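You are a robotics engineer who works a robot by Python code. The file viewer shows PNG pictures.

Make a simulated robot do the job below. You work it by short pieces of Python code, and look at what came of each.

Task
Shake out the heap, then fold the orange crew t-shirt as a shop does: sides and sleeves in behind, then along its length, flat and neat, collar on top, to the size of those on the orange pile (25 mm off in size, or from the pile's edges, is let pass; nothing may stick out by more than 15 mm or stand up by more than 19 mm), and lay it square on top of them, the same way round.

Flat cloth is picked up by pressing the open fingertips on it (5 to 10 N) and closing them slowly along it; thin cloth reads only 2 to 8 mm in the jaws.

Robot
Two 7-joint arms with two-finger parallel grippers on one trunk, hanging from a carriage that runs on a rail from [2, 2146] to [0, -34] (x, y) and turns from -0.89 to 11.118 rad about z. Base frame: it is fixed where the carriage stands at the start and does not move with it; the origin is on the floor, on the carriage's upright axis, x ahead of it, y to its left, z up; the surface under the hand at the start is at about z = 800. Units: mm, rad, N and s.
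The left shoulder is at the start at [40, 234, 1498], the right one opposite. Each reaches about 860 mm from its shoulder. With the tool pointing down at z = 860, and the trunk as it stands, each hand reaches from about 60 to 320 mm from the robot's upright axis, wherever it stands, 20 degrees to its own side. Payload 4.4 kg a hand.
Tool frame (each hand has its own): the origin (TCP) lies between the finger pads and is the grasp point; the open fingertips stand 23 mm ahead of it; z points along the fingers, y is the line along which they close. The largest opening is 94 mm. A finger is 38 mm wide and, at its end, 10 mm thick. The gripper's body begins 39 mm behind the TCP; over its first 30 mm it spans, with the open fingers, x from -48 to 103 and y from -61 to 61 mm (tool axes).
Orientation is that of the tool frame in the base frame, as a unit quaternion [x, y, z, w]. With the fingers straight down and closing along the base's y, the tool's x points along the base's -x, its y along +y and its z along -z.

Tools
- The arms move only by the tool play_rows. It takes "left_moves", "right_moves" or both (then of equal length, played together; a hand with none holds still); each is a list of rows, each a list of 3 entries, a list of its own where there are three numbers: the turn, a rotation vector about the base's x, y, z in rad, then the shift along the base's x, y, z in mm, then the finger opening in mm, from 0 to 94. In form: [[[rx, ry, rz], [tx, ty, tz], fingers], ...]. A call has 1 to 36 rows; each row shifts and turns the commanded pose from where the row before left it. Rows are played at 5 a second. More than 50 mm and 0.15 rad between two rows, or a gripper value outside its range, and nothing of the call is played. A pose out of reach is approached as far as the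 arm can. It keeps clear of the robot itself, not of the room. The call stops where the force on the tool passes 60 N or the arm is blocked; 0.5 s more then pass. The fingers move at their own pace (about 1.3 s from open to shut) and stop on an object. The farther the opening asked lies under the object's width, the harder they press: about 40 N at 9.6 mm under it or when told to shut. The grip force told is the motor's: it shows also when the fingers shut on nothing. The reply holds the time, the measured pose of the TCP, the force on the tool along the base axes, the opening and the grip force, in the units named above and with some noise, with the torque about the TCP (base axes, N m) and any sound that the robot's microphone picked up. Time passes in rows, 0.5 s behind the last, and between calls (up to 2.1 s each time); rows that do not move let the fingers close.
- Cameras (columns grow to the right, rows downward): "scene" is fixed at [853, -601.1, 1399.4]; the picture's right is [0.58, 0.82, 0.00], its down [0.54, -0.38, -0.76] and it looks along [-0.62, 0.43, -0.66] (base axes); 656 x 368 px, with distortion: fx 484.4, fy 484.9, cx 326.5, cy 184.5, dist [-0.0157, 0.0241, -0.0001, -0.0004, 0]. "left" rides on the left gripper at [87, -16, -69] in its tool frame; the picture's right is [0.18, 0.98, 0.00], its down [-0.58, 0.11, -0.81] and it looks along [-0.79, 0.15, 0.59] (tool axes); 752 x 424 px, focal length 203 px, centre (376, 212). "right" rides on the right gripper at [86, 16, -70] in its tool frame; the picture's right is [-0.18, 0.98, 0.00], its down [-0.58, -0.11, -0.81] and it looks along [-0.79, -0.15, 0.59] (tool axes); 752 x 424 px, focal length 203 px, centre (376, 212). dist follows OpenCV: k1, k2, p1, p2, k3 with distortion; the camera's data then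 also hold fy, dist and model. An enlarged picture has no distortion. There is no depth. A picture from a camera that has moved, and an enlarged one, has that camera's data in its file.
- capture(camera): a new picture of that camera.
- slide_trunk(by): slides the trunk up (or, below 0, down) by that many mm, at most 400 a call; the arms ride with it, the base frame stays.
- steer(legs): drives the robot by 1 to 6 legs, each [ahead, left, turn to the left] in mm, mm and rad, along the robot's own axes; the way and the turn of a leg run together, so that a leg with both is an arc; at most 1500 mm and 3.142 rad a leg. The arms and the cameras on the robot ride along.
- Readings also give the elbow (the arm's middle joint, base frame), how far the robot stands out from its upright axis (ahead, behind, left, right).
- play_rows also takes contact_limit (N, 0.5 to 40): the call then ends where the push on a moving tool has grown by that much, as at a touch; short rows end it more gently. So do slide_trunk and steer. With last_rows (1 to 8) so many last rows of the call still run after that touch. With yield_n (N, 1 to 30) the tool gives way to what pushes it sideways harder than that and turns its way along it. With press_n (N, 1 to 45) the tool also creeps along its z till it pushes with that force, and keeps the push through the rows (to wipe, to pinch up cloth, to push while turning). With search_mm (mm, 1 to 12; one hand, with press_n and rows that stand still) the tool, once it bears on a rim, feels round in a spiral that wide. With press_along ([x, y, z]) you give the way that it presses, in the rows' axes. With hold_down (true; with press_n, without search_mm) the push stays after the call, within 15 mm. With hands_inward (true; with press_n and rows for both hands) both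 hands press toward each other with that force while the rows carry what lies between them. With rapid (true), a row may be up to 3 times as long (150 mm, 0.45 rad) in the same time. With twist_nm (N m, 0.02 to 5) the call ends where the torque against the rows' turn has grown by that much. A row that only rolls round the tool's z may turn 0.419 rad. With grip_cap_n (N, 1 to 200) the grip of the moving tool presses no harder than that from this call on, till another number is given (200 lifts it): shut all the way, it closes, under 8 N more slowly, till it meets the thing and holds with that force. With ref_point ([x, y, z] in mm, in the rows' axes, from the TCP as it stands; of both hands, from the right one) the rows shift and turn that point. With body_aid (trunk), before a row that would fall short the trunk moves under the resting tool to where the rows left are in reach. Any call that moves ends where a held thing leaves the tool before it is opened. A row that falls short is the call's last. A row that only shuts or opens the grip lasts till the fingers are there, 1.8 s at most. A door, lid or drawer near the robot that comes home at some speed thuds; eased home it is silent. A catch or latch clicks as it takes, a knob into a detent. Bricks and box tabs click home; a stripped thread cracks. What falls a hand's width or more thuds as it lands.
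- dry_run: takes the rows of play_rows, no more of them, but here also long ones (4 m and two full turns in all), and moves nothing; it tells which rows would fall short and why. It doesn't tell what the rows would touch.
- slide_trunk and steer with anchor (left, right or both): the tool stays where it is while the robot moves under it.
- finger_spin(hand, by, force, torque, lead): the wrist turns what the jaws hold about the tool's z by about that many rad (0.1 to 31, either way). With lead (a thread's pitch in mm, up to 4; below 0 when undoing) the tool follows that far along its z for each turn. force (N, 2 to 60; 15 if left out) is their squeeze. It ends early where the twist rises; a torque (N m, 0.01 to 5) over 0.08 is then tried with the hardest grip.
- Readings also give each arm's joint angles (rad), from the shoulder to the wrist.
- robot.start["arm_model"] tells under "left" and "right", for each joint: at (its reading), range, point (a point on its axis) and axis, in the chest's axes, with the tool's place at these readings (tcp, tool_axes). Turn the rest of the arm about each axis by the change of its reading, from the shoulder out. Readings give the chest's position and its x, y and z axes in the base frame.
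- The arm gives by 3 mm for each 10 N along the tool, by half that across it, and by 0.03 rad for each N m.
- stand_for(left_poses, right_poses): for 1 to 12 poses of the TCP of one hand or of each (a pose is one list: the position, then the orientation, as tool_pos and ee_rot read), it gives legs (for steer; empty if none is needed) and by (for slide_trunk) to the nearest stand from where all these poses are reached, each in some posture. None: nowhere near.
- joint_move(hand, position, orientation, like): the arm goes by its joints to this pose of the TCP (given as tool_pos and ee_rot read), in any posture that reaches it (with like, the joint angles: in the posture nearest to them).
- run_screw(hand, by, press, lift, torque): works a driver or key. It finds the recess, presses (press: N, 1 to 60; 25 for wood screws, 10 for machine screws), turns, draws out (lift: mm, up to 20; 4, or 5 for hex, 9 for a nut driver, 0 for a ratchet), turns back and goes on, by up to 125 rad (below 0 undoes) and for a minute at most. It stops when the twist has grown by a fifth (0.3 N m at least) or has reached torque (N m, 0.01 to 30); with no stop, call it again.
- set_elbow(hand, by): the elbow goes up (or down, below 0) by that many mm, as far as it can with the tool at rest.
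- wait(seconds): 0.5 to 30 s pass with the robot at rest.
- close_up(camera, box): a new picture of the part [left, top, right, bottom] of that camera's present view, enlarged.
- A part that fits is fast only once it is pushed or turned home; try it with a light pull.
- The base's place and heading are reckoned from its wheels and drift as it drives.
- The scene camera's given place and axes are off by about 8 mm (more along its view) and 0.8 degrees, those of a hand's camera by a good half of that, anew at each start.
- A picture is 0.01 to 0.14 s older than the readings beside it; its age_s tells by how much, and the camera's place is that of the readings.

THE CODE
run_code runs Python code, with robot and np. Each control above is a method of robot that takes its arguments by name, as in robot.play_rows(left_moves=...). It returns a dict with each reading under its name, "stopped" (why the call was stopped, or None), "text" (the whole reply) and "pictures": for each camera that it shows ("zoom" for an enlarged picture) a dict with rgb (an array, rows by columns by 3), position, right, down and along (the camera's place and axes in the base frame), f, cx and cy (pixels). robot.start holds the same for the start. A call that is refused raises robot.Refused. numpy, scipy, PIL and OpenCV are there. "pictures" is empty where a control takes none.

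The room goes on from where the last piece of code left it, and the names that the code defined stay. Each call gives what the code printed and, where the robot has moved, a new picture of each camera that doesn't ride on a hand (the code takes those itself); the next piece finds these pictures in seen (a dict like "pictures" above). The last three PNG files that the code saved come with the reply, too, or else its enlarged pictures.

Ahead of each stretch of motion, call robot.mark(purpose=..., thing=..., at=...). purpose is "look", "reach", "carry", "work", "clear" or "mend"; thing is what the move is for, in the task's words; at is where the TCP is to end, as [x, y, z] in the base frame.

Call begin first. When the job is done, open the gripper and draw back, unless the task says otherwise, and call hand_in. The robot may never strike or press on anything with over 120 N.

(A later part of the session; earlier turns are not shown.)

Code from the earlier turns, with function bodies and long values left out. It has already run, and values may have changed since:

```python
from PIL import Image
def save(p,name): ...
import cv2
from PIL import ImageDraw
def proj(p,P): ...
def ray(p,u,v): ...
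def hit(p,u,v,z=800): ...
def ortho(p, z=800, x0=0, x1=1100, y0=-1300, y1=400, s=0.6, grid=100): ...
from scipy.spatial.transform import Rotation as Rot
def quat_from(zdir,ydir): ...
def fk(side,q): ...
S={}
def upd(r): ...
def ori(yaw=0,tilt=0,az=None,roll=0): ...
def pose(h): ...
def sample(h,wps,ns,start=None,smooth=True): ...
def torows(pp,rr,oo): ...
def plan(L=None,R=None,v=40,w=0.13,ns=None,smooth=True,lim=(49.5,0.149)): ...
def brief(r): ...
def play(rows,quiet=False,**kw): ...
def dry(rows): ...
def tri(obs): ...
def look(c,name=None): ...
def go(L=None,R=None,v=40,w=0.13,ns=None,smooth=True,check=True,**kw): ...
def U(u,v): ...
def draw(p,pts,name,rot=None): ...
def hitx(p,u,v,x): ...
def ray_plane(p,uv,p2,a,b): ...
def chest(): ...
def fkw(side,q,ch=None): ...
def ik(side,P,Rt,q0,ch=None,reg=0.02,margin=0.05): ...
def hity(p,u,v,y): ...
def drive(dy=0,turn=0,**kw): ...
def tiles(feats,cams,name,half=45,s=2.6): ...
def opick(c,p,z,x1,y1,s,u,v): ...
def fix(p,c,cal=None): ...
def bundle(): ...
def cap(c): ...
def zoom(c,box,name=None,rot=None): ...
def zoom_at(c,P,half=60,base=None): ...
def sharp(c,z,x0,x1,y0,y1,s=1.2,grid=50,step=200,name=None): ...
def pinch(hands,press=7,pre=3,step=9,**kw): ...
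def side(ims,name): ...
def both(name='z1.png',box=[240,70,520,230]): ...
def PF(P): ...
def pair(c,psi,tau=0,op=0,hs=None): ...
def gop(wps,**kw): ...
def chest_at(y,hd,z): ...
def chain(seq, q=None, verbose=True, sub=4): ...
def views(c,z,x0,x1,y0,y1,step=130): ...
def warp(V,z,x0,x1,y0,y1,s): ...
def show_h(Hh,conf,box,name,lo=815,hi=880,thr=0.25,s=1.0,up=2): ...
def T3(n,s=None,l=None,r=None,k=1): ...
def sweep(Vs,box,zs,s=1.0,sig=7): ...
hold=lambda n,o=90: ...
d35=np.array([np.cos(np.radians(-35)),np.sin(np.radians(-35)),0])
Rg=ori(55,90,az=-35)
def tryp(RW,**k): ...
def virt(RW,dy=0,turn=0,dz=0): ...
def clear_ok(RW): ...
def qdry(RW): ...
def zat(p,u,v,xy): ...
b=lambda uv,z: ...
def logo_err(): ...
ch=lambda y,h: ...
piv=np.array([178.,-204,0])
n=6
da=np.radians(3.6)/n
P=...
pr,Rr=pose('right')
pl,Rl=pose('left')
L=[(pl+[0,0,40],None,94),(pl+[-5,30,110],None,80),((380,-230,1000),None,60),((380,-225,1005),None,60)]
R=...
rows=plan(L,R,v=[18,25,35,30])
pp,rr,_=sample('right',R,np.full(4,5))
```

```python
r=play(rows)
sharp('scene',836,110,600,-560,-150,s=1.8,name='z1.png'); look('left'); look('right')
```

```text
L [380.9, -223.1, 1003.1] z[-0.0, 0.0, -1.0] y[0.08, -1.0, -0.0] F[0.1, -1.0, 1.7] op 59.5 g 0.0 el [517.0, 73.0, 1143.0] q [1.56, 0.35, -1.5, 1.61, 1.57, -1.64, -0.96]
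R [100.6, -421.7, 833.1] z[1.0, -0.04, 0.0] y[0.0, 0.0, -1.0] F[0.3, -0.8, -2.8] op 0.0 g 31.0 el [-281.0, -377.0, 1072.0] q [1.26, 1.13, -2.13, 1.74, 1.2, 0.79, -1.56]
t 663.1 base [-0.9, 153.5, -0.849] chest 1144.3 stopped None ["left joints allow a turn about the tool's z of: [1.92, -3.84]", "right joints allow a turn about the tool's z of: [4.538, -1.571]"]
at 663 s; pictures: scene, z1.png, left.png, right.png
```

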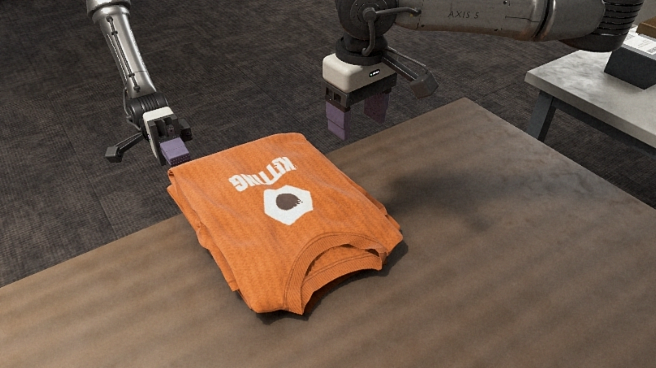

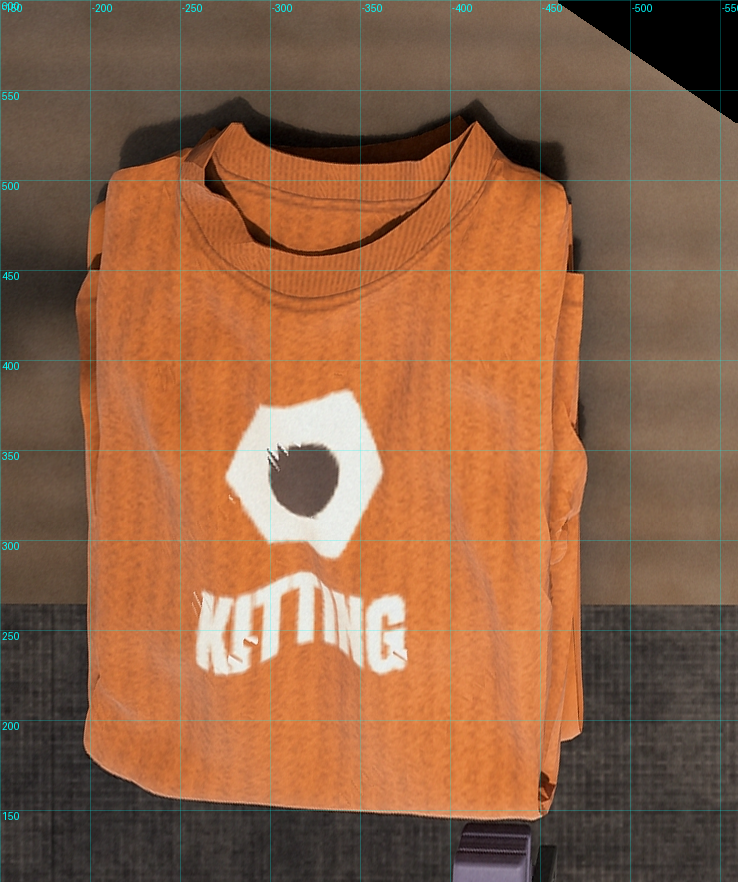

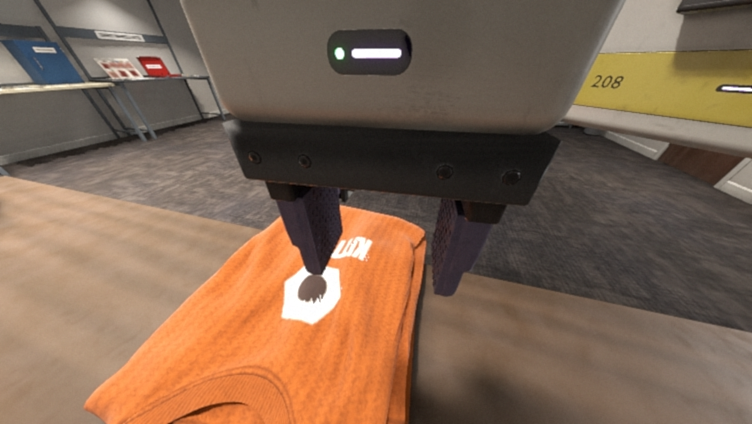

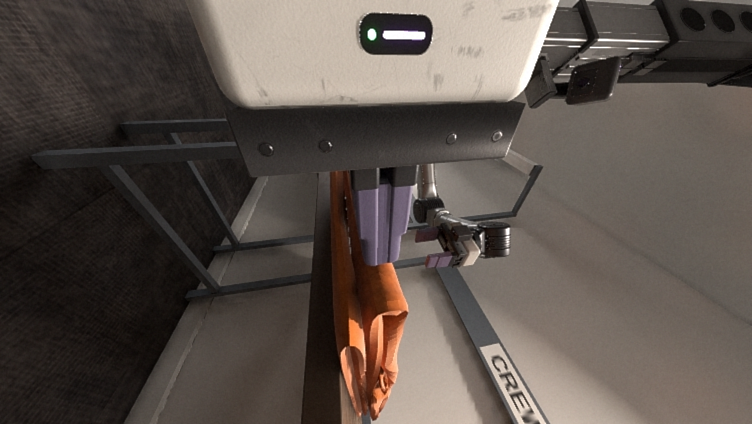

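```python
r=go(R=[((120,-424,832.5),None,0),((150,-422,832.5),None,0)],v=[10,6],smooth=False)
zr=zoom('right',[270,0,470,200],'z2.png')
r=go(R=[((110,-415,833),None,0)],v=20)
sharp('scene',836,110,600,-560,-150,s=1.8,name='z1.png'); zoom('right',[270,0,470,200],'z3.png')
```

```text
dry 8 rows: every row is in reach
L [380.7, -223.2, 1003.1] z[-0.0, 0.0, -1.0] y[0.08, -1.0, -0.0] F[-0.1, -0.8, 1.6] op 59.5 g 0.0 el [517.0, 73.0, 1142.0] q [1.56, 0.35, -1.5, 1.61, 1.57, -1.64, -0.96]
R [150.1, -422.5, 832.9] z[1.0, -0.04, 0.0] y[0.0, 0.0, -1.0] F[-1.2, -3.0, -0.4] op 0.0 g 31.3 el [-243.0, -387.0, 1062.0] q [1.26, 1.02, -2.1, 1.69, 1.29, 0.76, -1.61]
t 665.2 base [-0.9, 153.5, -0.849] chest 1143.8 stopped None ["right joints allow a turn about the tool's z of: [4.538, -1.396]"]
dry 3 rows: every row is in reach
L [380.5, -223.0, 1003.0] z[-0.0, 0.0, -1.0] y[0.08, -1.0, -0.0] F[0.6, -1.0, 2.0] op 59.5 g 0.1 el [517.0, 73.0, 1142.0] q [1.56, 0.35, -1.5, 1.61, 1.57, -1.64, -0.96]
R [109.0, -414.8, 832.7] z[1.0, -0.04, 0.0] y[0.0, 0.0, -1.0] F[-1.7, -3.1, -0.8] op 0.0 g 31.0 el [-277.0, -378.0, 1068.0] q [1.25, 1.11, -2.12, 1.75, 1.23, 0.78, -1.6]
t 666.2 base [-0.9, 153.5, -0.849] chest 1143.8 stopped None ["right joints allow a turn about the tool's z of: [4.538, -1.396]"]
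at 666 s; pictures: scene, z2.png, z1.png, z3.png
```

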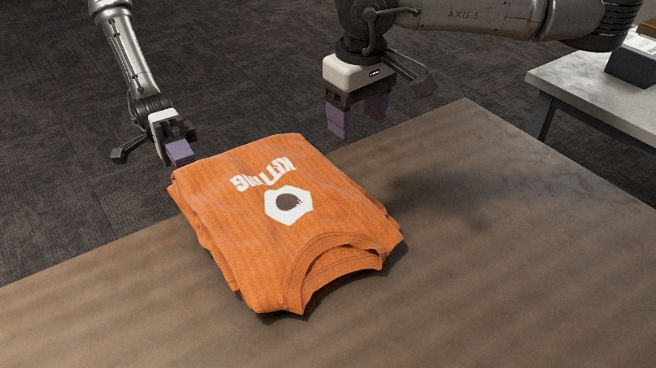

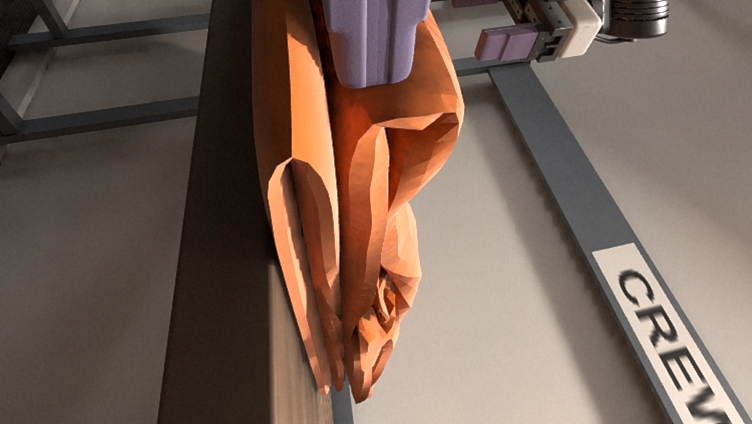

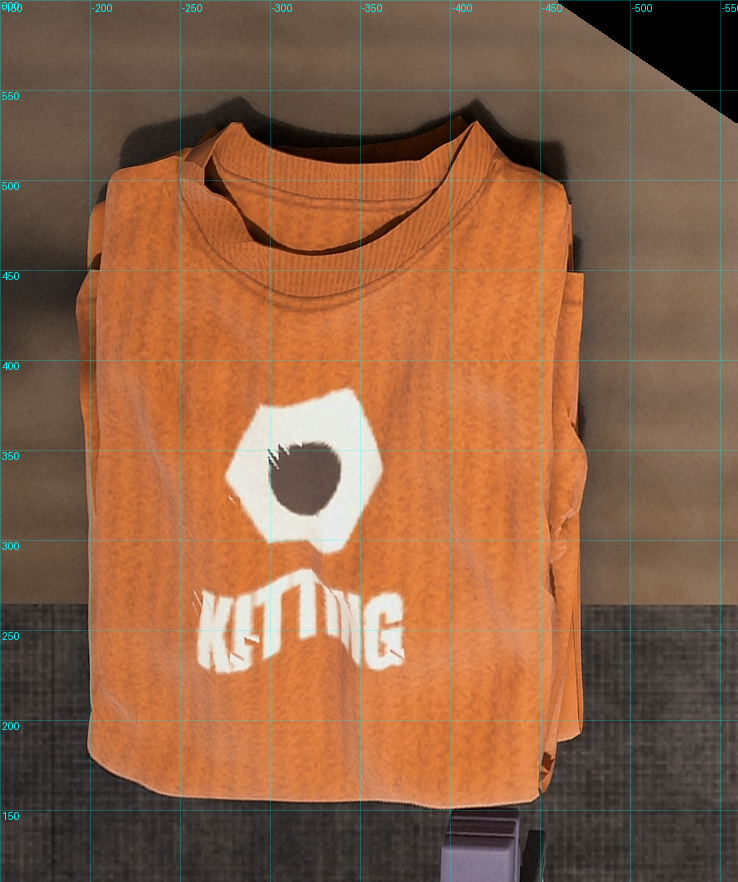

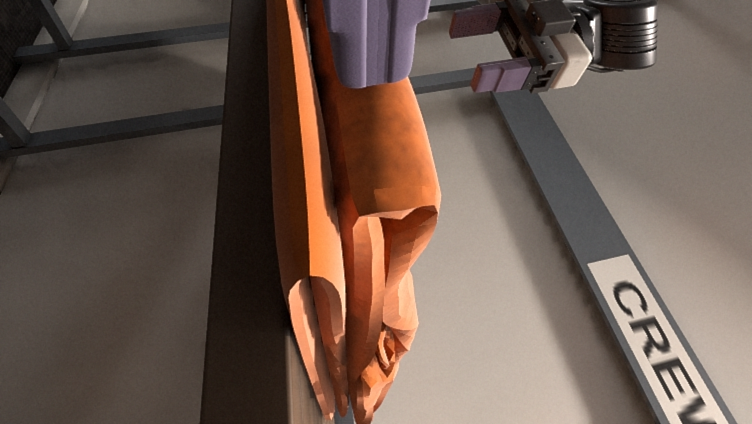

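```python
robot.mark(purpose='mend',thing='orange crew t-shirt, tuck the right edge in',at=[328,-469,847])
Rt=ori(90,32,az=0)
R=[((125,-470,885),ori(89,70,az=-1),0),((270,-508,895),ori(90,40,az=0),0),((322,-506,850),Rt,0),((324,-500,847),Rt,0),((326,-468,847),Rt,0),((340,-497,848),Rt,0),((408,-502,847),Rt,0),((414,-470,847),Rt,0),((412,-497,852),Rt,0),((380,-520,930),Rt,0)]
rows=plan(R=R,v=[30,38,20,10,7,16,25,7,14,30],smooth=False); d=dry(rows)
if 'every row' in d['text']:
    r=play(rows)
    sharp('scene',836,110,600,-560,-150,s=1.8,name='z1.png'); look('right')
```

```text
dry 34 rows: every row is in reach
L [380.8, -223.0, 1003.0] z[-0.0, 0.0, -1.0] y[0.08, -1.0, -0.0] F[1.6, 0.5, 3.5] op 59.5 g 0.1 el [517.0, 73.0, 1144.0] q [1.56, 0.35, -1.5, 1.61, 1.56, -1.64, -0.96]
R [380.4, -520.4, 929.9] z[0.53, 0.0, -0.85] y[-0.85, 0.0, -0.53] F[-0.2, -1.1, -0.7] op 0.0 g 30.9 el [24.0, -366.0, 1167.0] q [1.67, 0.31, -2.19, 0.85, -0.75, 0.73, 0.95]
t 673.6 base [-1.0, 153.5, -0.849] chest 1147.4 stopped None ["right joints allow a turn about the tool's z of: [2.269, -4.014]"]
at 674 s; pictures: scene, z1.png, right.png
```

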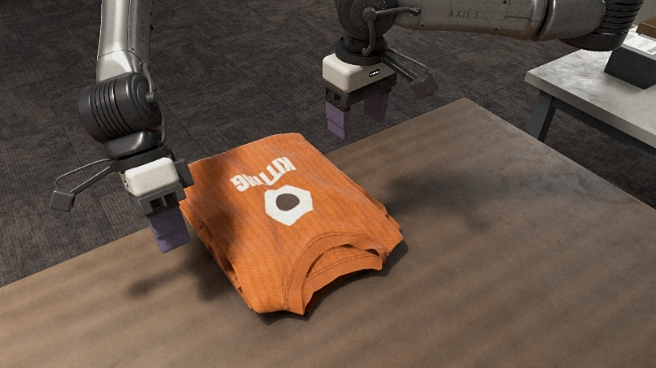

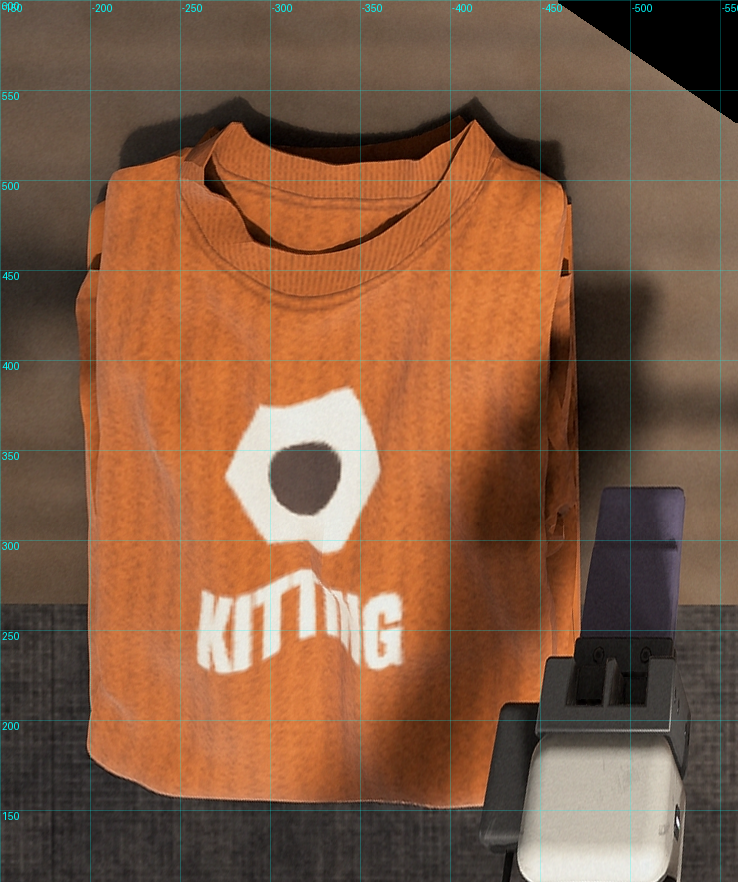

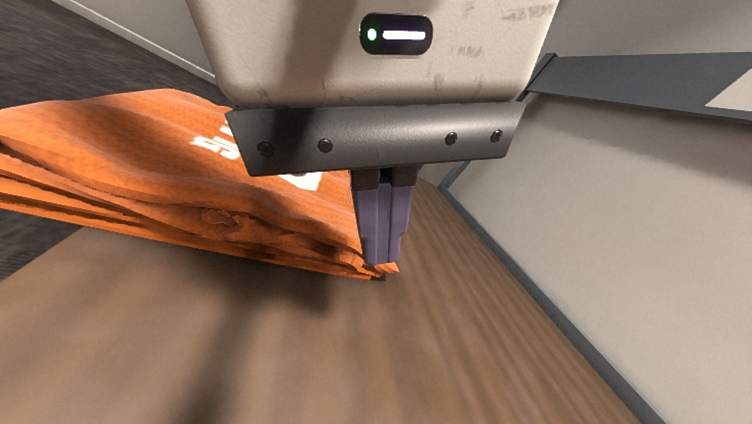

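```python
robot.mark(purpose='mend',thing='orange crew t-shirt, pat flat',at=[350,-415,855])
r=go(L=[((358,-252,905),ori(-90,0),76),((358,-255,857),None,76)],R=[((352,-412,900),ori(90,0),76),((350,-408,857),None,76)],v=[30,16],w=0.14)
zl_=hold(3,76)+[[[0,0,0],[0,2,0],76]]*3; zr_=hold(3,76)+[[[0,0,0],[0,-2.5,0],76]]*3
r=play({'left':zl_,'right':zr_},press_n=8)
r=go(L=[((355,-248,892),None,76),((255,-268,892),None,80),((250,-272,856),None,80)],R=[((348,-415,892),None,76),((252,-410,892),None,80),((248,-408,857),None,80)],v=[18,35,16])
r=play({'left':hold(5,80),'right':hold(5,80)},press_n=7)
r=go(L=[((250,-270,895),None,80),((330,-195,1040),ori(-90,15,az=-90),80)],R=[((248,-410,895),None,80),((290,-480,1030),ori(90,15,az=90),80)],v=[20,40])
sharp('scene',836,110,600,-560,-150,s=1.8,name='z1.png'); look('left');look('right')
```

```text
dry 15 rows: every row is in reach
L [357.8, -255.6, 857.8] z[0.0, -0.0, -1.0] y[1.0, -0.01, 0.0] F[0.4, -0.3, 3.0] op 75.6 g 0.1 el [484.0, 43.0, 1061.0] q [1.35, 0.23, -1.6, 1.44, 1.36, -1.46, 0.49]
R [350.9, -408.3, 858.3] z[-0.0, 0.0, -1.0] y[-1.0, -0.0, -0.0] F[-1.4, 1.0, 0.1] op 75.9 g 0.2 el [60.0, -345.0, 1155.0] q [1.65, 0.2, -2.18, 1.05, -1.18, 1.1, 1.45]
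t 677.1 base [-0.9, 153.5, -0.849] chest 1145.2 stopped None ["left joints allow a turn about the tool's z of: [3.491, -2.793]", "right joints allow a turn about the tool's z of: [1.571, -4.363]"]
L [358.9, -250.6, 854.4] z[0.0, -0.0, -1.0] y[1.0, -0.0, 0.0] F[-0.9, -4.1, 6.1] op 75.6 g 0.1 el [487.0, 48.1, 1059.0] q [1.34, 0.25, -1.6, 1.46, 1.35, -1.46, 0.5]
R [352.2, -413.6, 853.6] z[0.0, 0.0, -1.0] y[-1.0, -0.0, -0.0] F[-3.6, 7.3, 8.9] op 75.9 g 0.0 el [61.0, -344.0, 1149.0] q [1.63, 0.2, -2.17, 1.02, -1.17, 1.11, 1.42]
t 678.7 base [-0.9, 153.5, -0.849] chest 1145.2 stopped None ["left joints allow a turn about the tool's z of: [3.491, -2.793]", "right joints allow a turn about the tool's z of: [1.571, -4.363]"]
dry 9 rows: every row is in reach
L [249.0, -271.2, 855.5] z[0.01, -0.0, -1.0] y[1.0, -0.0, 0.01] F[-0.4, 1.6, 6.0] op 79.4 g 0.0 el [434.0, -4.0, 1052.0] q [1.32, 0.05, -1.62, 1.46, 1.33, -1.49, 0.7]
R [246.5, -410.8, 854.6] z[0.0, -0.0, -1.0] y[-1.0, -0.0, -0.0] F[-2.7, -1.1, 3.8] op 79.8 g 0.1 el [-38.0, -390.0, 1178.0] q [1.72, 0.49, -2.2, 1.48, -1.36, 1.03, 1.61]
t 681.3 base [-1.0, 153.5, -0.849] chest 1145.0 stopped None ["left joints allow a turn about the tool's z of: [3.665, -2.618]", "right joints allow a turn about the tool's z of: [1.396, -4.538]"]
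L [249.1, -271.3, 855.1] z[0.01, -0.0, -1.0] y[1.0, -0.0, 0.01] F[-0.1, 0.9, 6.7] op 79.4 g 0.0 el [433.0, -4.0, 1052.0] q [1.32, 0.05, -1.62, 1.46, 1.32, -1.49, 0.7]
R [247.0, -411.5, 853.1] z[0.01, -0.0, -1.0] y[-1.0, -0.0, -0.01] F[-3.6, -0.4, 8.1] op 79.8 g 0.0 el [-38.0, -390.0, 1177.0] q [1.72, 0.49, -2.2, 1.48, -1.36, 1.02, 1.61]
t 682.7 base [-0.9, 153.5, -0.849] chest 1144.8 stopped None ["left joints allow a turn about the tool's z of: [3.665, -2.618]", "right joints allow a turn about the tool's z of: [1.396, -4.538]"]
dry 9 rows: every row is in reach
L [329.7, -193.7, 1038.7] z[-0.01, -0.26, -0.97] y[1.0, -0.0, -0.01] F[0.4, -1.4, 2.3] op 79.4 g 0.1 el [533.0, 99.1, 1137.0] q [1.53, 0.43, -1.38, 1.93, 1.42, -1.56, 0.76]
R [288.9, -479.1, 1027.0] z[-0.01, 0.26, -0.96] y[-1.0, -0.0, 0.01] F[-3.9, 2.7, 1.3] op 79.8 g 0.1 el [2.0, -371.0, 1210.0] q [1.79, 0.38, -1.97, 0.89, -0.97, 1.57, 1.16]
t 685.5 base [-0.9, 153.5, -0.849] chest 1145.1 stopped None ["left joints allow a turn about the tool's z of: [3.665, -2.269]", "right joints allow a turn about the tool's z of: [1.92, -4.189]"]
at 685 s; pictures: scene, z1.png, left.png, right.png
```

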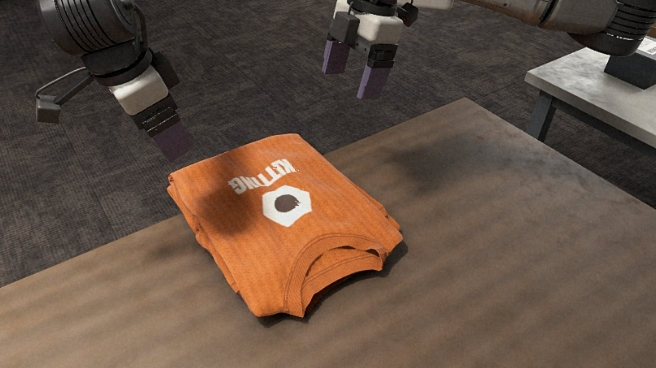

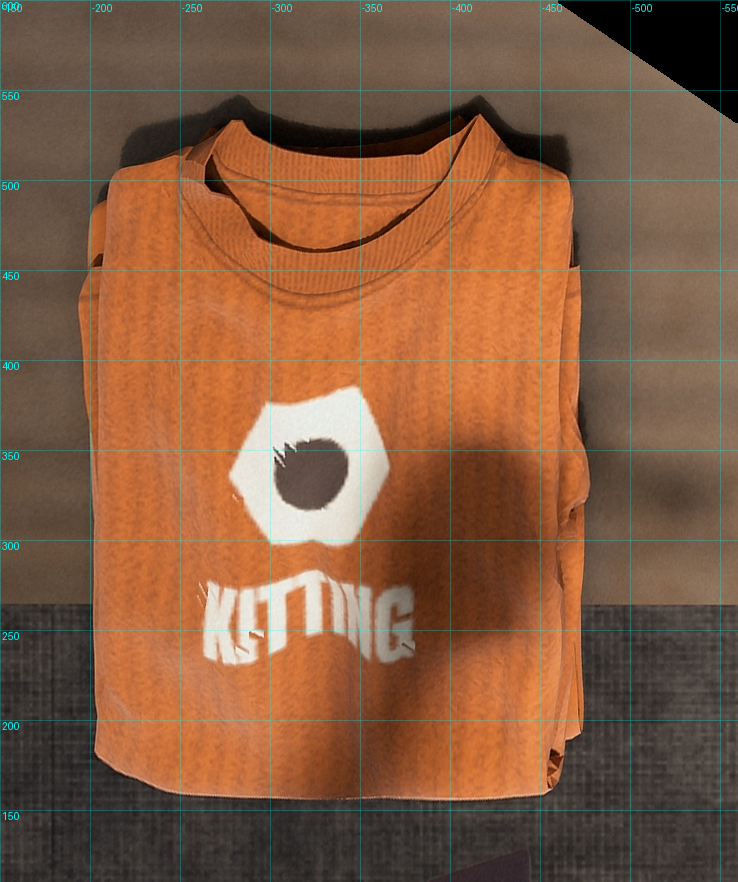

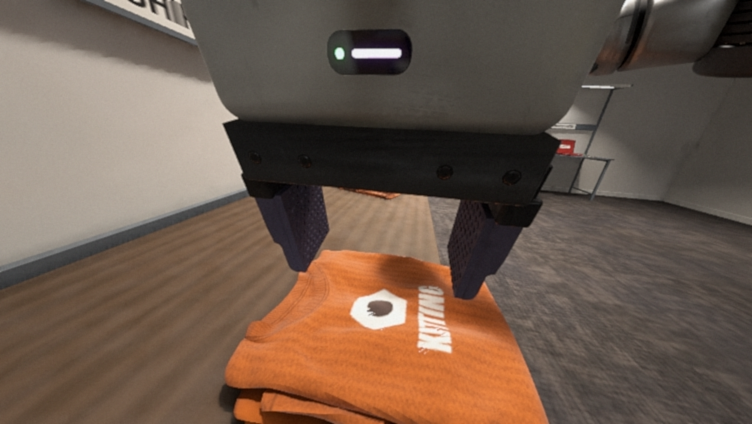

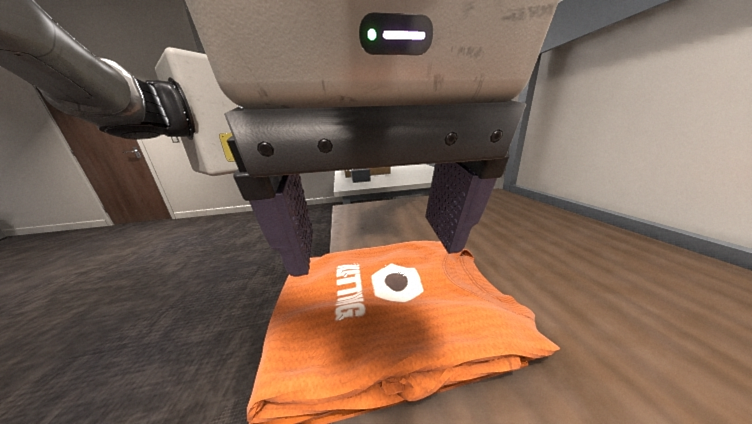

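```python
robot.mark(purpose='mend',thing='orange crew t-shirt, tuck the right edge in',at=[326,-466,848])
Rt=ori(90,20,az=0)
R=[((322,-508,885),Rt,4),((326,-504,848),Rt,0),((328,-464,848),Rt,0),((328,-480,856),Rt,0),((328,-470,892),Rt,0),((328,-424,892),Rt,0),((328,-422,860),Rt,0),((328,-422,860),Rt,0),((322,-424,900),Rt,10)]
rows=plan(R=R,ns=[5,3,6,1,2,2,3,2,2],smooth=False); d=dry(rows)
if 'every row' in d['text']: r=play(rows)
Cc=np.array([159.,-192,809.5])
cands=[]
for mid in [((190,-380,930),ori(75,50,az=-15),30),((150,-400,920),ori(80,60,az=-10),30),((170,-330,940),ori(70,45,az=-20),30)]:
    RW=[mid,((100,-235,865),ori(60,80,az=-30),28),(Cc-48*d35,Rg,28)]
    print(clear_ok(RW),qdry(RW+[(Cc+10*d35,Rg,28),(Cc+10*d35+[0,0,80],ori(55,94,az=-35),28),((230,-420,890),ori(40,94,az=-50),28)]))
```

```text
dry 26 rows: every row is in reach
L [329.8, -193.8, 1038.2] z[-0.01, -0.26, -0.97] y[1.0, -0.0, -0.01] F[0.3, -1.3, 2.7] op 79.4 g 0.2 el [532.0, 98.0, 1136.0] q [1.53, 0.43, -1.38, 1.93, 1.42, -1.56, 0.76]
R [321.6, -423.4, 900.1] z[0.34, 0.0, -0.94] y[-0.94, 0.0, -0.34] F[-1.5, -1.8, -1.9] op 10.1 g 0.1 el [-31.0, -387.0, 1183.0] q [1.73, 0.47, -2.12, 1.4, -1.32, 0.79, 1.55]
t 691.4 base [-0.9, 153.5, -0.849] chest 1144.9 stopped None ["right joints allow a turn about the tool's z of: [1.571, -4.538]"]
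False ("right hand would fall short: row 19, 20, 21, 22, 23, 24 (row 19: the arm would meet the robot's body; short by 8.0 mm and 0.017 rad; another posture of the arm reaches the last pose; with body_aid the robot looks for a place from which the rows are in reach)", 26)
False ("right hand would fall short: row 20, 21, 22, 23, 24, 25, 26 (row 20: the arm would meet the robot's body; short by 8.0 mm and 0.017 rad; another posture of the arm reaches the last pose; with body_aid the robot looks for a place from which the rows are in reach)", 27)
False ("right hand would fall short: row 19, 20, 21, 22, 23, 24 (row 19: the arm would meet the robot's body; short by 10.0 mm and 0.035 rad; another posture of the arm reaches the last pose; with body_aid the robot looks for a place from which the rows are in reach)", 26)
at 691 s; pictures: scene
```

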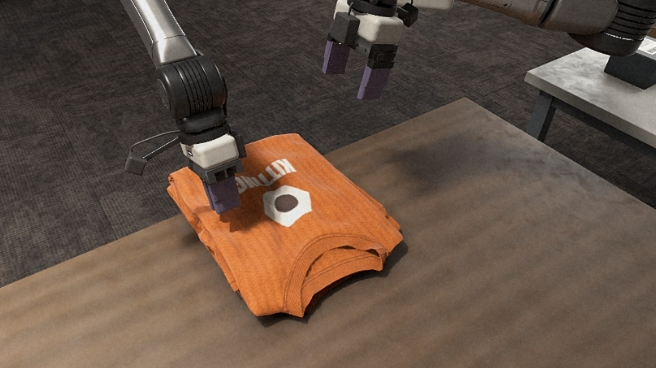

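```python
sharp('scene',836,110,600,-560,-150,s=1.8,name='z1.png')
b=S['robot x, y, heading']
for yr,hd in[(330,-0.85),(400,-0.85),(400,-0.6),(460,-0.6),(460,-0.35),(520,-0.35),(520,-0.15)]:
    dy=yr-b[1]; tn=hd-b[2]
    RW=virt([((170,-125,925),ori(68,55,az=-22),28),((112,-155,850),ori(58,82,az=-33),28),(Cc-48*d35,Rg,28),(Cc+10*d35,Rg,28),(Cc+10*d35+[0,0,80],ori(55,94,az=-35),28)],dy,tn)
    t1=qdry(RW)
    PP=virt([(np.array([372.,-936,905]),ori(34.4,93,az=-55.6),28),(np.array([400.,-975,875]),ori(34.4,84,az=-55.6),28)],dy=-31-b[1],turn=max(hd,-0.15)-b[2],dz=-60)
    t2=qdry(RW+PP)
    print(yr,hd,t1[1],t1[0][:110],'|',t2[0][:110])
```

```text
330 -0.85 17 every row is in reach | every row is in reach
400 -0.85 17 every row is in reach | every row is in reach
400 -0.6 19 every row is in reach | every row is in reach
460 -0.6 20 every row is in reach | every row is in reach
460 -0.35 24 right hand would fall short: row 17, 18, 19, 20, 21 (row 17: joint 2, 3, 5 at its end (1 is at the shoulder);  | right hand would fall short: row 17, 18, 19, 20, 21, 31, 32, 33, 34 (row 17: joint 2, 3, 5 at its end (1 is at
520 -0.35 25 right hand would fall short: row 19, 20, 21, 22 (row 19: joint 2, 3 at its end (1 is at the shoulder); short b | right hand would fall short: row 19, 20, 21, 22, 30, 31, 32, 33 (row 19: joint 2, 3 at its end (1 is at the sh
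520 -0.15 29 right hand would fall short: row 22, 23, 24 (row 22: joint 2, 5 at its end (1 is at the shoulder); short by 22 | right hand would fall short: row 11, 12, 13, 14, 15, 17, 18, 19 (row 11: joint 2, 5 at its end (1 is at the sh
at 691 s; pictures: scene, z1.png
```

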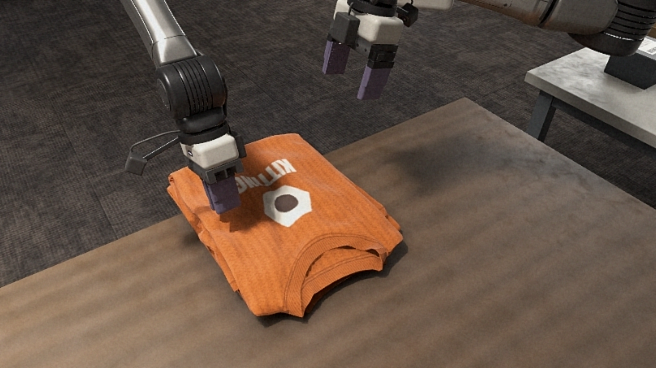

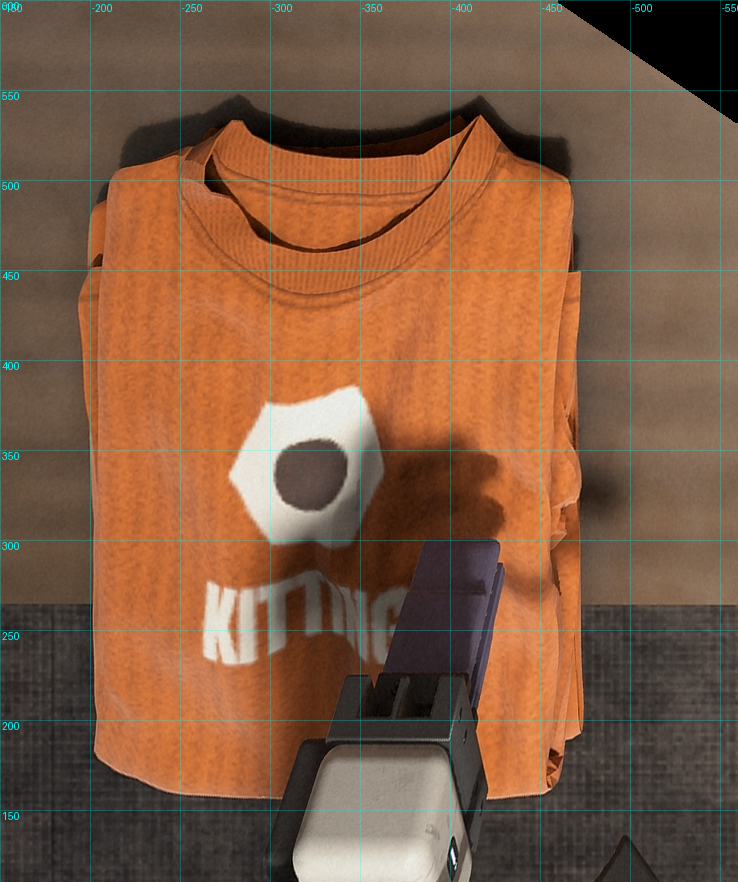

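```python
robot.mark(purpose='reach',thing='top shirt of the orange pile (tray), bare corner',at=(Cc+6*d35).tolist())
r=drive(dy=205)
r=go(R=[((170,-135,925),ori(68,55,az=-22),28),((110,-155,852),ori(58,82,az=-33),28),(Cc-50*d35,Rg,28)],v=[38,30,18])
zl=look('left'); zr=zoom('right',[300,60,440,220],'z2.png'); zs=zoom('scene',[255,85,345,165],'z1.png')
```

```text
L [328.5, 11.0, 1037.8] z[-0.01, -0.26, -0.97] y[1.0, -0.0, -0.01] F[0.3, 0.7, 1.7] op 79.4 g 0.0 el [532.0, 302.0, 1136.0] q [1.53, 0.43, -1.38, 1.93, 1.42, -1.56, 0.76]
R [319.8, -218.4, 899.4] z[0.34, 0.0, -0.94] y[-0.94, 0.0, -0.34] F[-3.4, 0.7, -3.6] op 10.1 g 0.1 el [-32.0, -183.0, 1183.0] q [1.73, 0.47, -2.12, 1.4, -1.32, 0.79, 1.55]
t 693.3 base [0.7, 359.7, -0.854] chest 1144.8 stopped None []
dry 13 rows: every row is in reach
L [328.7, 10.6, 1038.3] z[-0.01, -0.26, -0.97] y[1.0, -0.0, -0.01] F[0.2, -0.6, 3.2] op 79.4 g 0.0 el [532.0, 302.0, 1137.0] q [1.53, 0.43, -1.38, 1.93, 1.42, -1.56, 0.76]
R [118.5, -163.5, 809.2] z[0.82, -0.58, 0.0] y[0.0, -0.01, -1.0] F[-1.2, -3.8, 0.2] op 28.3 g 0.0 el [-272.0, 131.0, 792.0] q [-0.22, 0.33, -0.09, 1.98, -2.69, 0.14, 1.42]
t 697.2 base [0.6, 360.2, -0.854] chest 1145.3 stopped None ["right joints allow a turn about the tool's z of: [2.618, -4.538]"]
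at 697 s; pictures: scene, left.png, z2.png, z1.png
```

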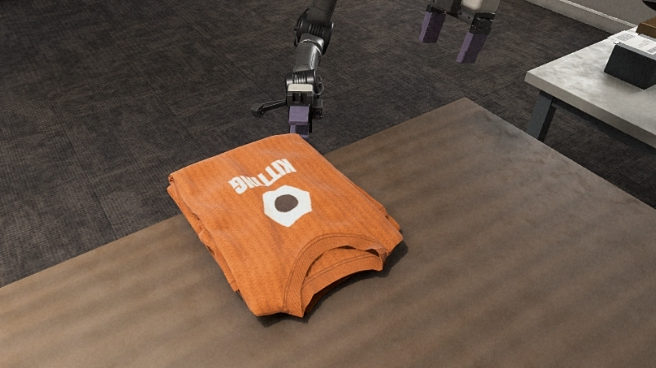

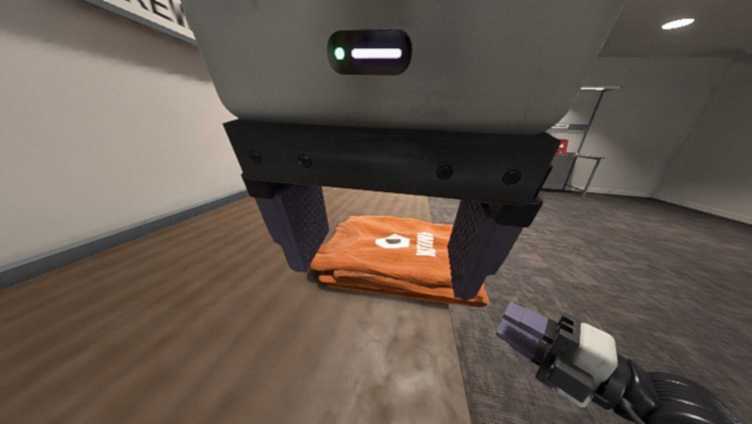

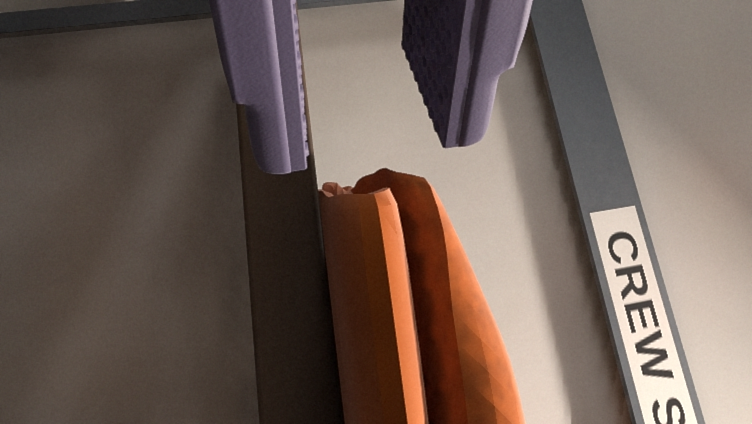

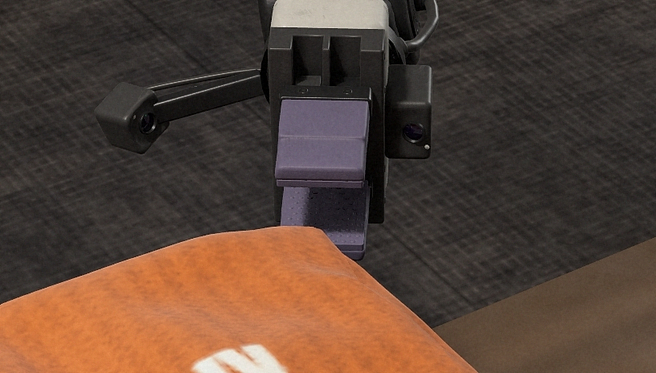

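```python
zl=zoom('left',[200,70,330,170],'z1.png')
p,R_=pose('right')
im=Image.fromarray(zl['rgb']); d=ImageDraw.Draw(im)
for y in(-14,-24,14,24):
    uv=proj(zl,p+R_.apply([[-19,y,23],[19,y,23]])); d.line([tuple(uv[0]),tuple(uv[1])],fill=(0,255,0))
for z in(799,819):
    uv=proj(zl,np.array([[160,-240,z],[159,-192,z],[240,-191,z]])); d.line([tuple(u) for u in uv],fill=(0,255,255))
im.rotate(180).save('z1.png')
for uv in[(322,190),(390,190),(350,194),(385,169),(427,178)]:
    print(uv,hitx(zr,*U(*uv),159).round(1),hitx(zr,*U(*uv),180).round(1))
for uv in[(307,168),(445,147)]: print('finger',hitx(zr,*U(*uv),(p+R_.apply([19,0,23]))[0]).round(1), (p+R_.apply([19,0,23])).round(1))
```

```text
(322, 190) [ 159.  -191.9  799.6] [ 180.  -191.5  800.7]
(390, 190) [ 159.  -194.4  817.5] [ 180.  -194.4  821. ]
(350, 194) [ 159.  -193.9  806.8] [ 180.  -193.8  808.8]
(385, 169) [ 159.  -188.9  817. ] [ 180.  -188.1  820.5]
(427, 178) [ 159.  -192.8  827.9] [ 180.  -192.6  833. ]
finger [ 126.3 -187.7  795.6] [ 126.3 -192.3  809.4]
finger [ 126.3 -187.4  825.2] [ 126.3 -192.3  809.4]
at 697 s; pictures: z1.png
```

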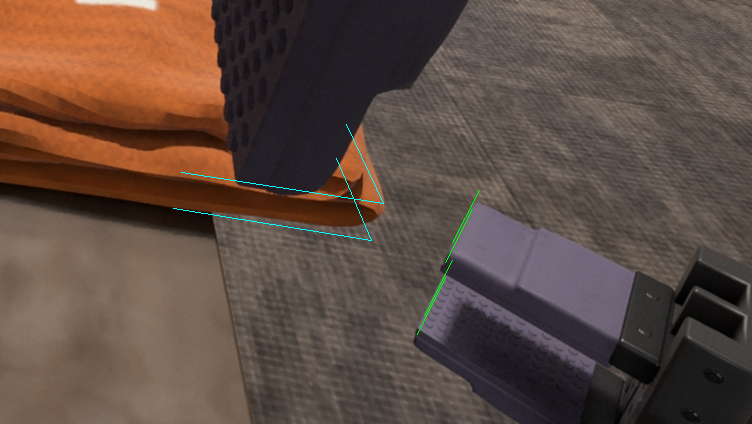

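```python
Cc=np.array([159.,-194,809.3]); b=S['robot x, y, heading']
RW=[(Cc+10*d35,Rg,28),(Cc+7*d35+[0,0,85],ori(55,94,az=-35),28)]
for hd in(-0.854,-0.5):
    M=virt([(np.array([230.,-680,895]),ori(42,94,az=-48),28)],dy=-31-b[1],turn=hd-b[2])
    PP=virt([(np.array([230.,-680,895]),ori(42,94,az=-48),28),(np.array([372.,-936,905]),ori(34.4,93,az=-55.6),28),(np.array([400.,-975,875]),ori(34.4,84,az=-55.6),28)],dy=-31-b[1],turn=-0.1-b[2],dz=-60)
    print(qdry(RW),qdry(RW+M),qdry(RW+M+PP))
```

```text
('every row is in reach', 5) ('every row is in reach', 9) ('every row is in reach', 34)
('every row is in reach', 5) ('every row is in reach', 13) ('every row is in reach', 29)
at 697 s; pictures: scene
```

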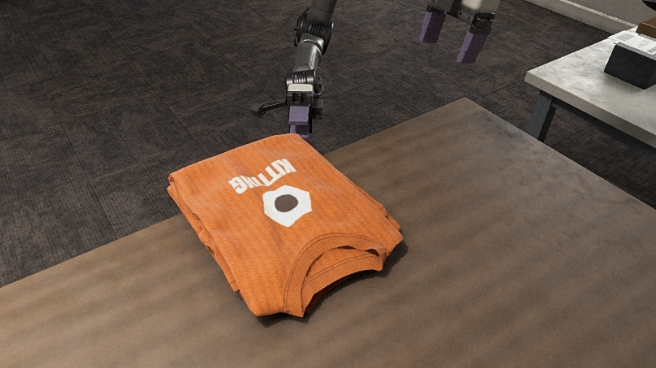

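```python
r=go(R=[(Cc-22*d35,Rg,28),(Cc+11*d35,Rg,28),(Cc+8*d35,Rg,28)],v=[14,6,6],smooth=False,contact_limit=10)
zl=zoom('left',[215,80,330,170],'z1.png'); zr=zoom('right',[300,120,440,260],'z2.png'); zs=zoom('scene',[255,95,345,175],'z3.png')
```

```text
dry 10 rows: every row is in reach
L [328.6, 10.9, 1038.0] z[-0.01, -0.26, -0.97] y[1.0, -0.0, -0.01] F[-0.6, 0.9, 3.3] op 79.4 g 0.0 el [532.0, 302.0, 1136.0] q [1.53, 0.43, -1.38, 1.93, 1.42, -1.56, 0.76]
R [165.5, -199.0, 810.2] z[0.82, -0.58, -0.0] y[-0.0, -0.0, -1.0] F[0.2, -2.3, 0.0] op 28.3 g 0.0 el [-211.0, 110.0, 779.0] q [-0.07, 0.24, -0.08, 1.86, -2.48, 0.21, 1.15]
t 700.3 base [0.6, 360.2, -0.854] chest 1144.6 stopped None ["right joints allow a turn about the tool's z of: [1.745, -4.538]"]
at 700 s; pictures: scene, z1.png, z2.png, z3.png
```

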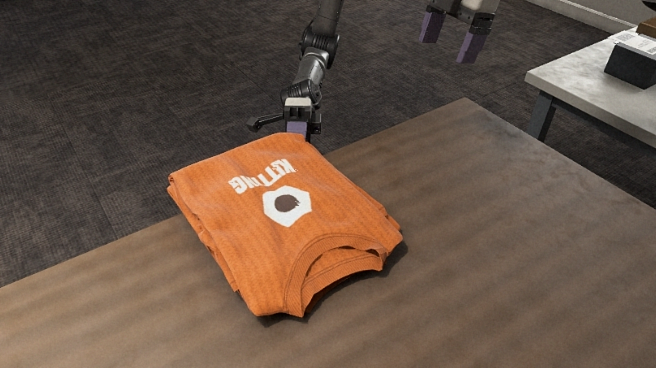

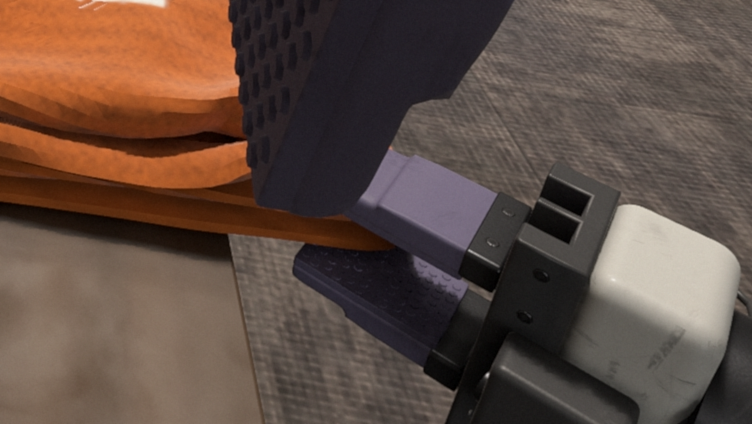

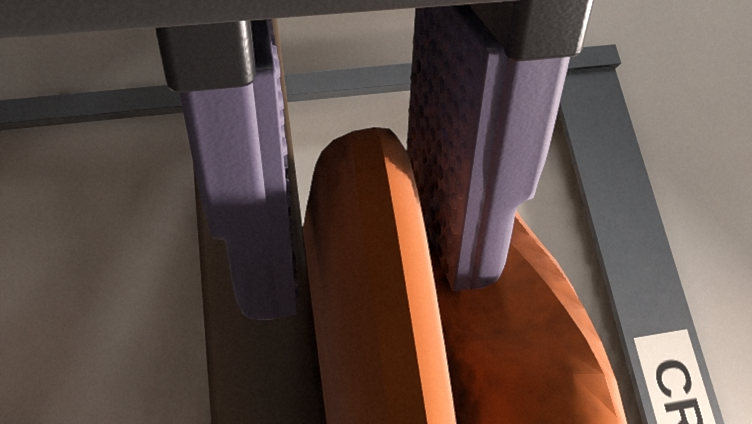

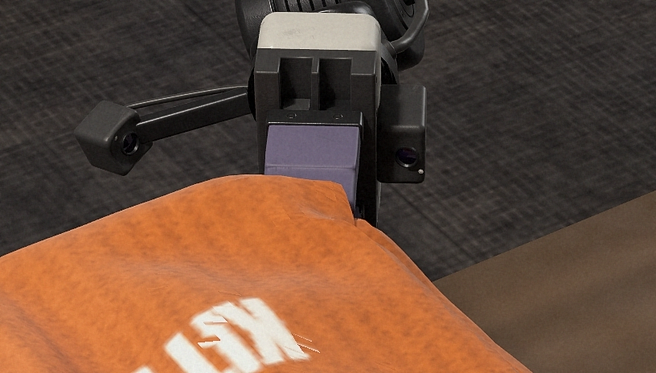

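```python
r=play({'right':[[[0,0,0],[0,0,-0.7],20.],[[0,0,0],[0,0,0],0.]]},grip_cap_n=200)
zs0=zoom('scene',[150,90,430,345],'z0.png')
if r['right_opening']<19 and r['right_grasp_force']>30:
    robot.mark(purpose='carry',thing='orange crew t-shirt on the top shirt of the pile',at=[372,-936,880])
    G=pose('right')[0]
    r=go(R=[(G+[0,0,10],ori(55,92,az=-35),0),(G+[0,0,42],ori(55,94,az=-35,roll=-1),0)],v=[5,9])
    za=zoom('scene',[150,90,430,345]); r=upd(robot.wait(seconds=1.5)); zb=zoom('scene',[150,90,430,345],'z1.png')
    a=cv2.cvtColor(za['rgb'],cv2.COLOR_RGB2GRAY);b_=cv2.cvtColor(zb['rgb'],cv2.COLOR_RGB2GRAY)
    pts=cv2.goodFeaturesToTrack(a,14,0.05,25)
    n_,st,_=cv2.calcOpticalFlowPyrLK(a,b_,pts,None,winSize=(15,15),maxLevel=2)
    print([(p.ravel().astype(int).tolist(),np.round((q-p).ravel().astype(float),1).tolist()) for p,q in zip(pts,n_)])
    zoom('right',[300,120,440,260],'z2.png')
```

```text
L [328.7, 10.6, 1038.2] z[-0.01, -0.26, -0.97] y[1.0, -0.0, -0.01] F[-0.2, 0.0, 2.3] op 79.4 g 0.1 el [532.0, 302.0, 1136.0] q [1.53, 0.43, -1.38, 1.93, 1.42, -1.56, 0.76]
R [165.2, -199.6, 810.4] z[0.82, -0.57, 0.01] y[0.01, 0.0, -1.0] F[-0.3, -1.4, 0.3] op 19.9 g 40.1 el [-215.0, 106.0, 781.0] q [-0.06, 0.26, -0.1, 1.85, -2.45, 0.18, 1.15]
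t 706.1 base [0.6, 360.2, -0.854] chest 1144.7 stopped None ["right joints allow a turn about the tool's z of: [1.92, -4.538]"]
at 707 s; pictures: scene, z0.png
```

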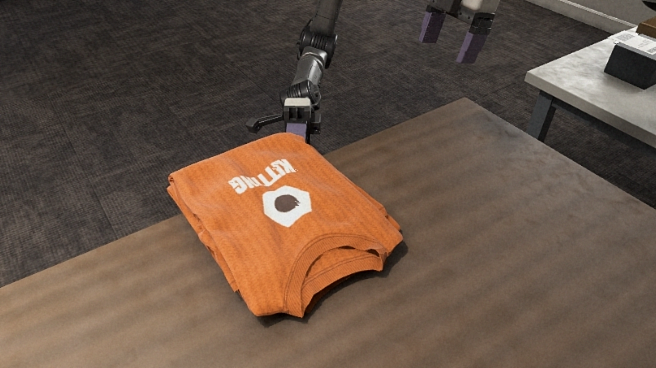

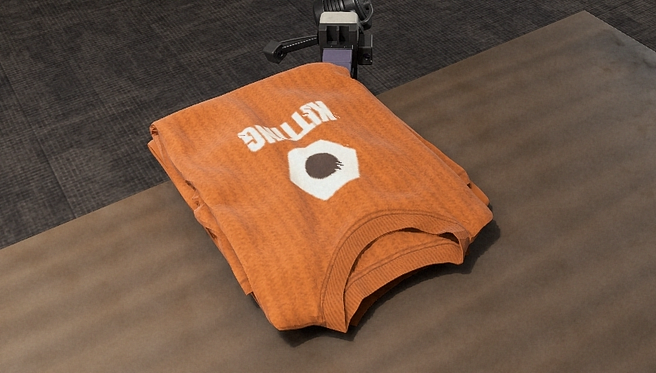

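```python
zl=zoom('left',[225,95,320,160],'z1.png'); zr=zoom('right',[320,140,420,230],'z2.png'); zs=zoom('scene',[265,105,335,165],'z3.png')
```

```text
at 709 s; pictures: z1.png, z2.png, z3.png
```

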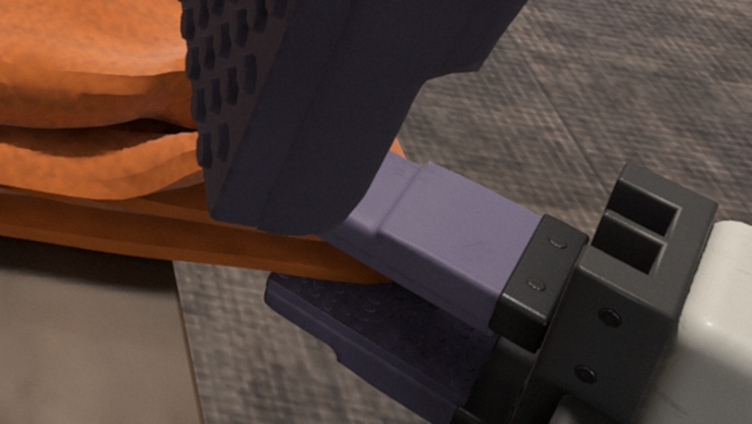

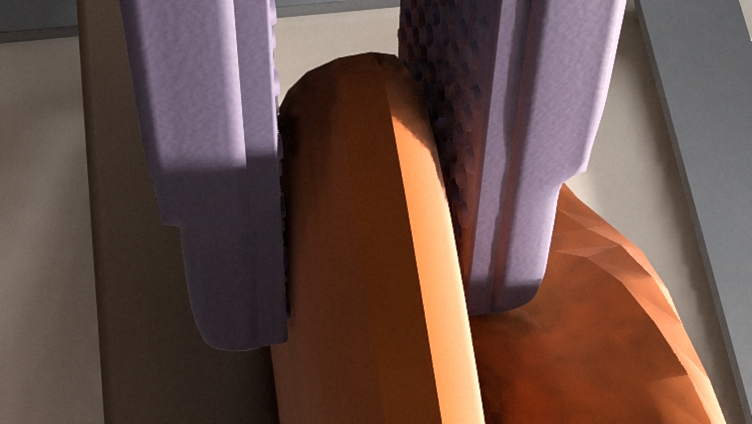

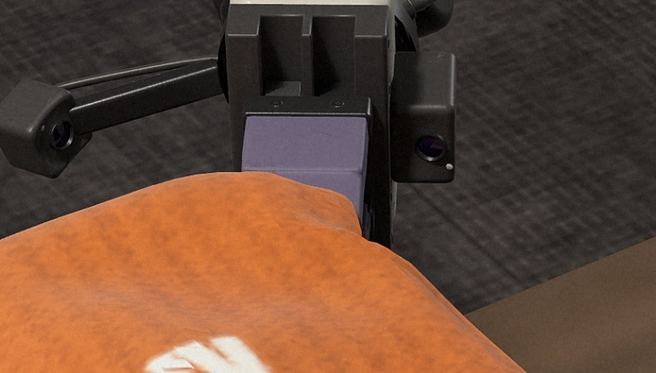

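```python
r=play({'right':[[[0,0,0],[0,0,-0.8],27.],[[0,0,0],(-5*d35).tolist(),27.],[[0,0,0],[0,0,0],0.]]})
zr=zoom('right',[320,140,420,230],'z2.png'); zs=zoom('scene',[265,105,335,165],'z3.png')
```

```text
L [328.6, 10.8, 1038.1] z[-0.01, -0.26, -0.97] y[1.0, -0.0, -0.01] F[0.8, -0.2, 3.1] op 79.4 g 0.1 el [532.0, 302.0, 1136.0] q [1.53, 0.43, -1.38, 1.93, 1.42, -1.56, 0.76]
R [161.1, -196.5, 808.0] z[0.82, -0.57, 0.0] y[0.0, 0.0, -1.0] F[-0.1, -3.1, -1.8] op 14.7 g 39.8 el [-219.0, 108.0, 781.0] q [-0.08, 0.26, -0.09, 1.86, -2.45, 0.19, 1.15]
t 712.8 base [0.6, 360.2, -0.854] chest 1144.6 stopped None ["right joints allow a turn about the tool's z of: [1.92, -4.538]"]
at 713 s; pictures: scene, z2.png, z3.png
```

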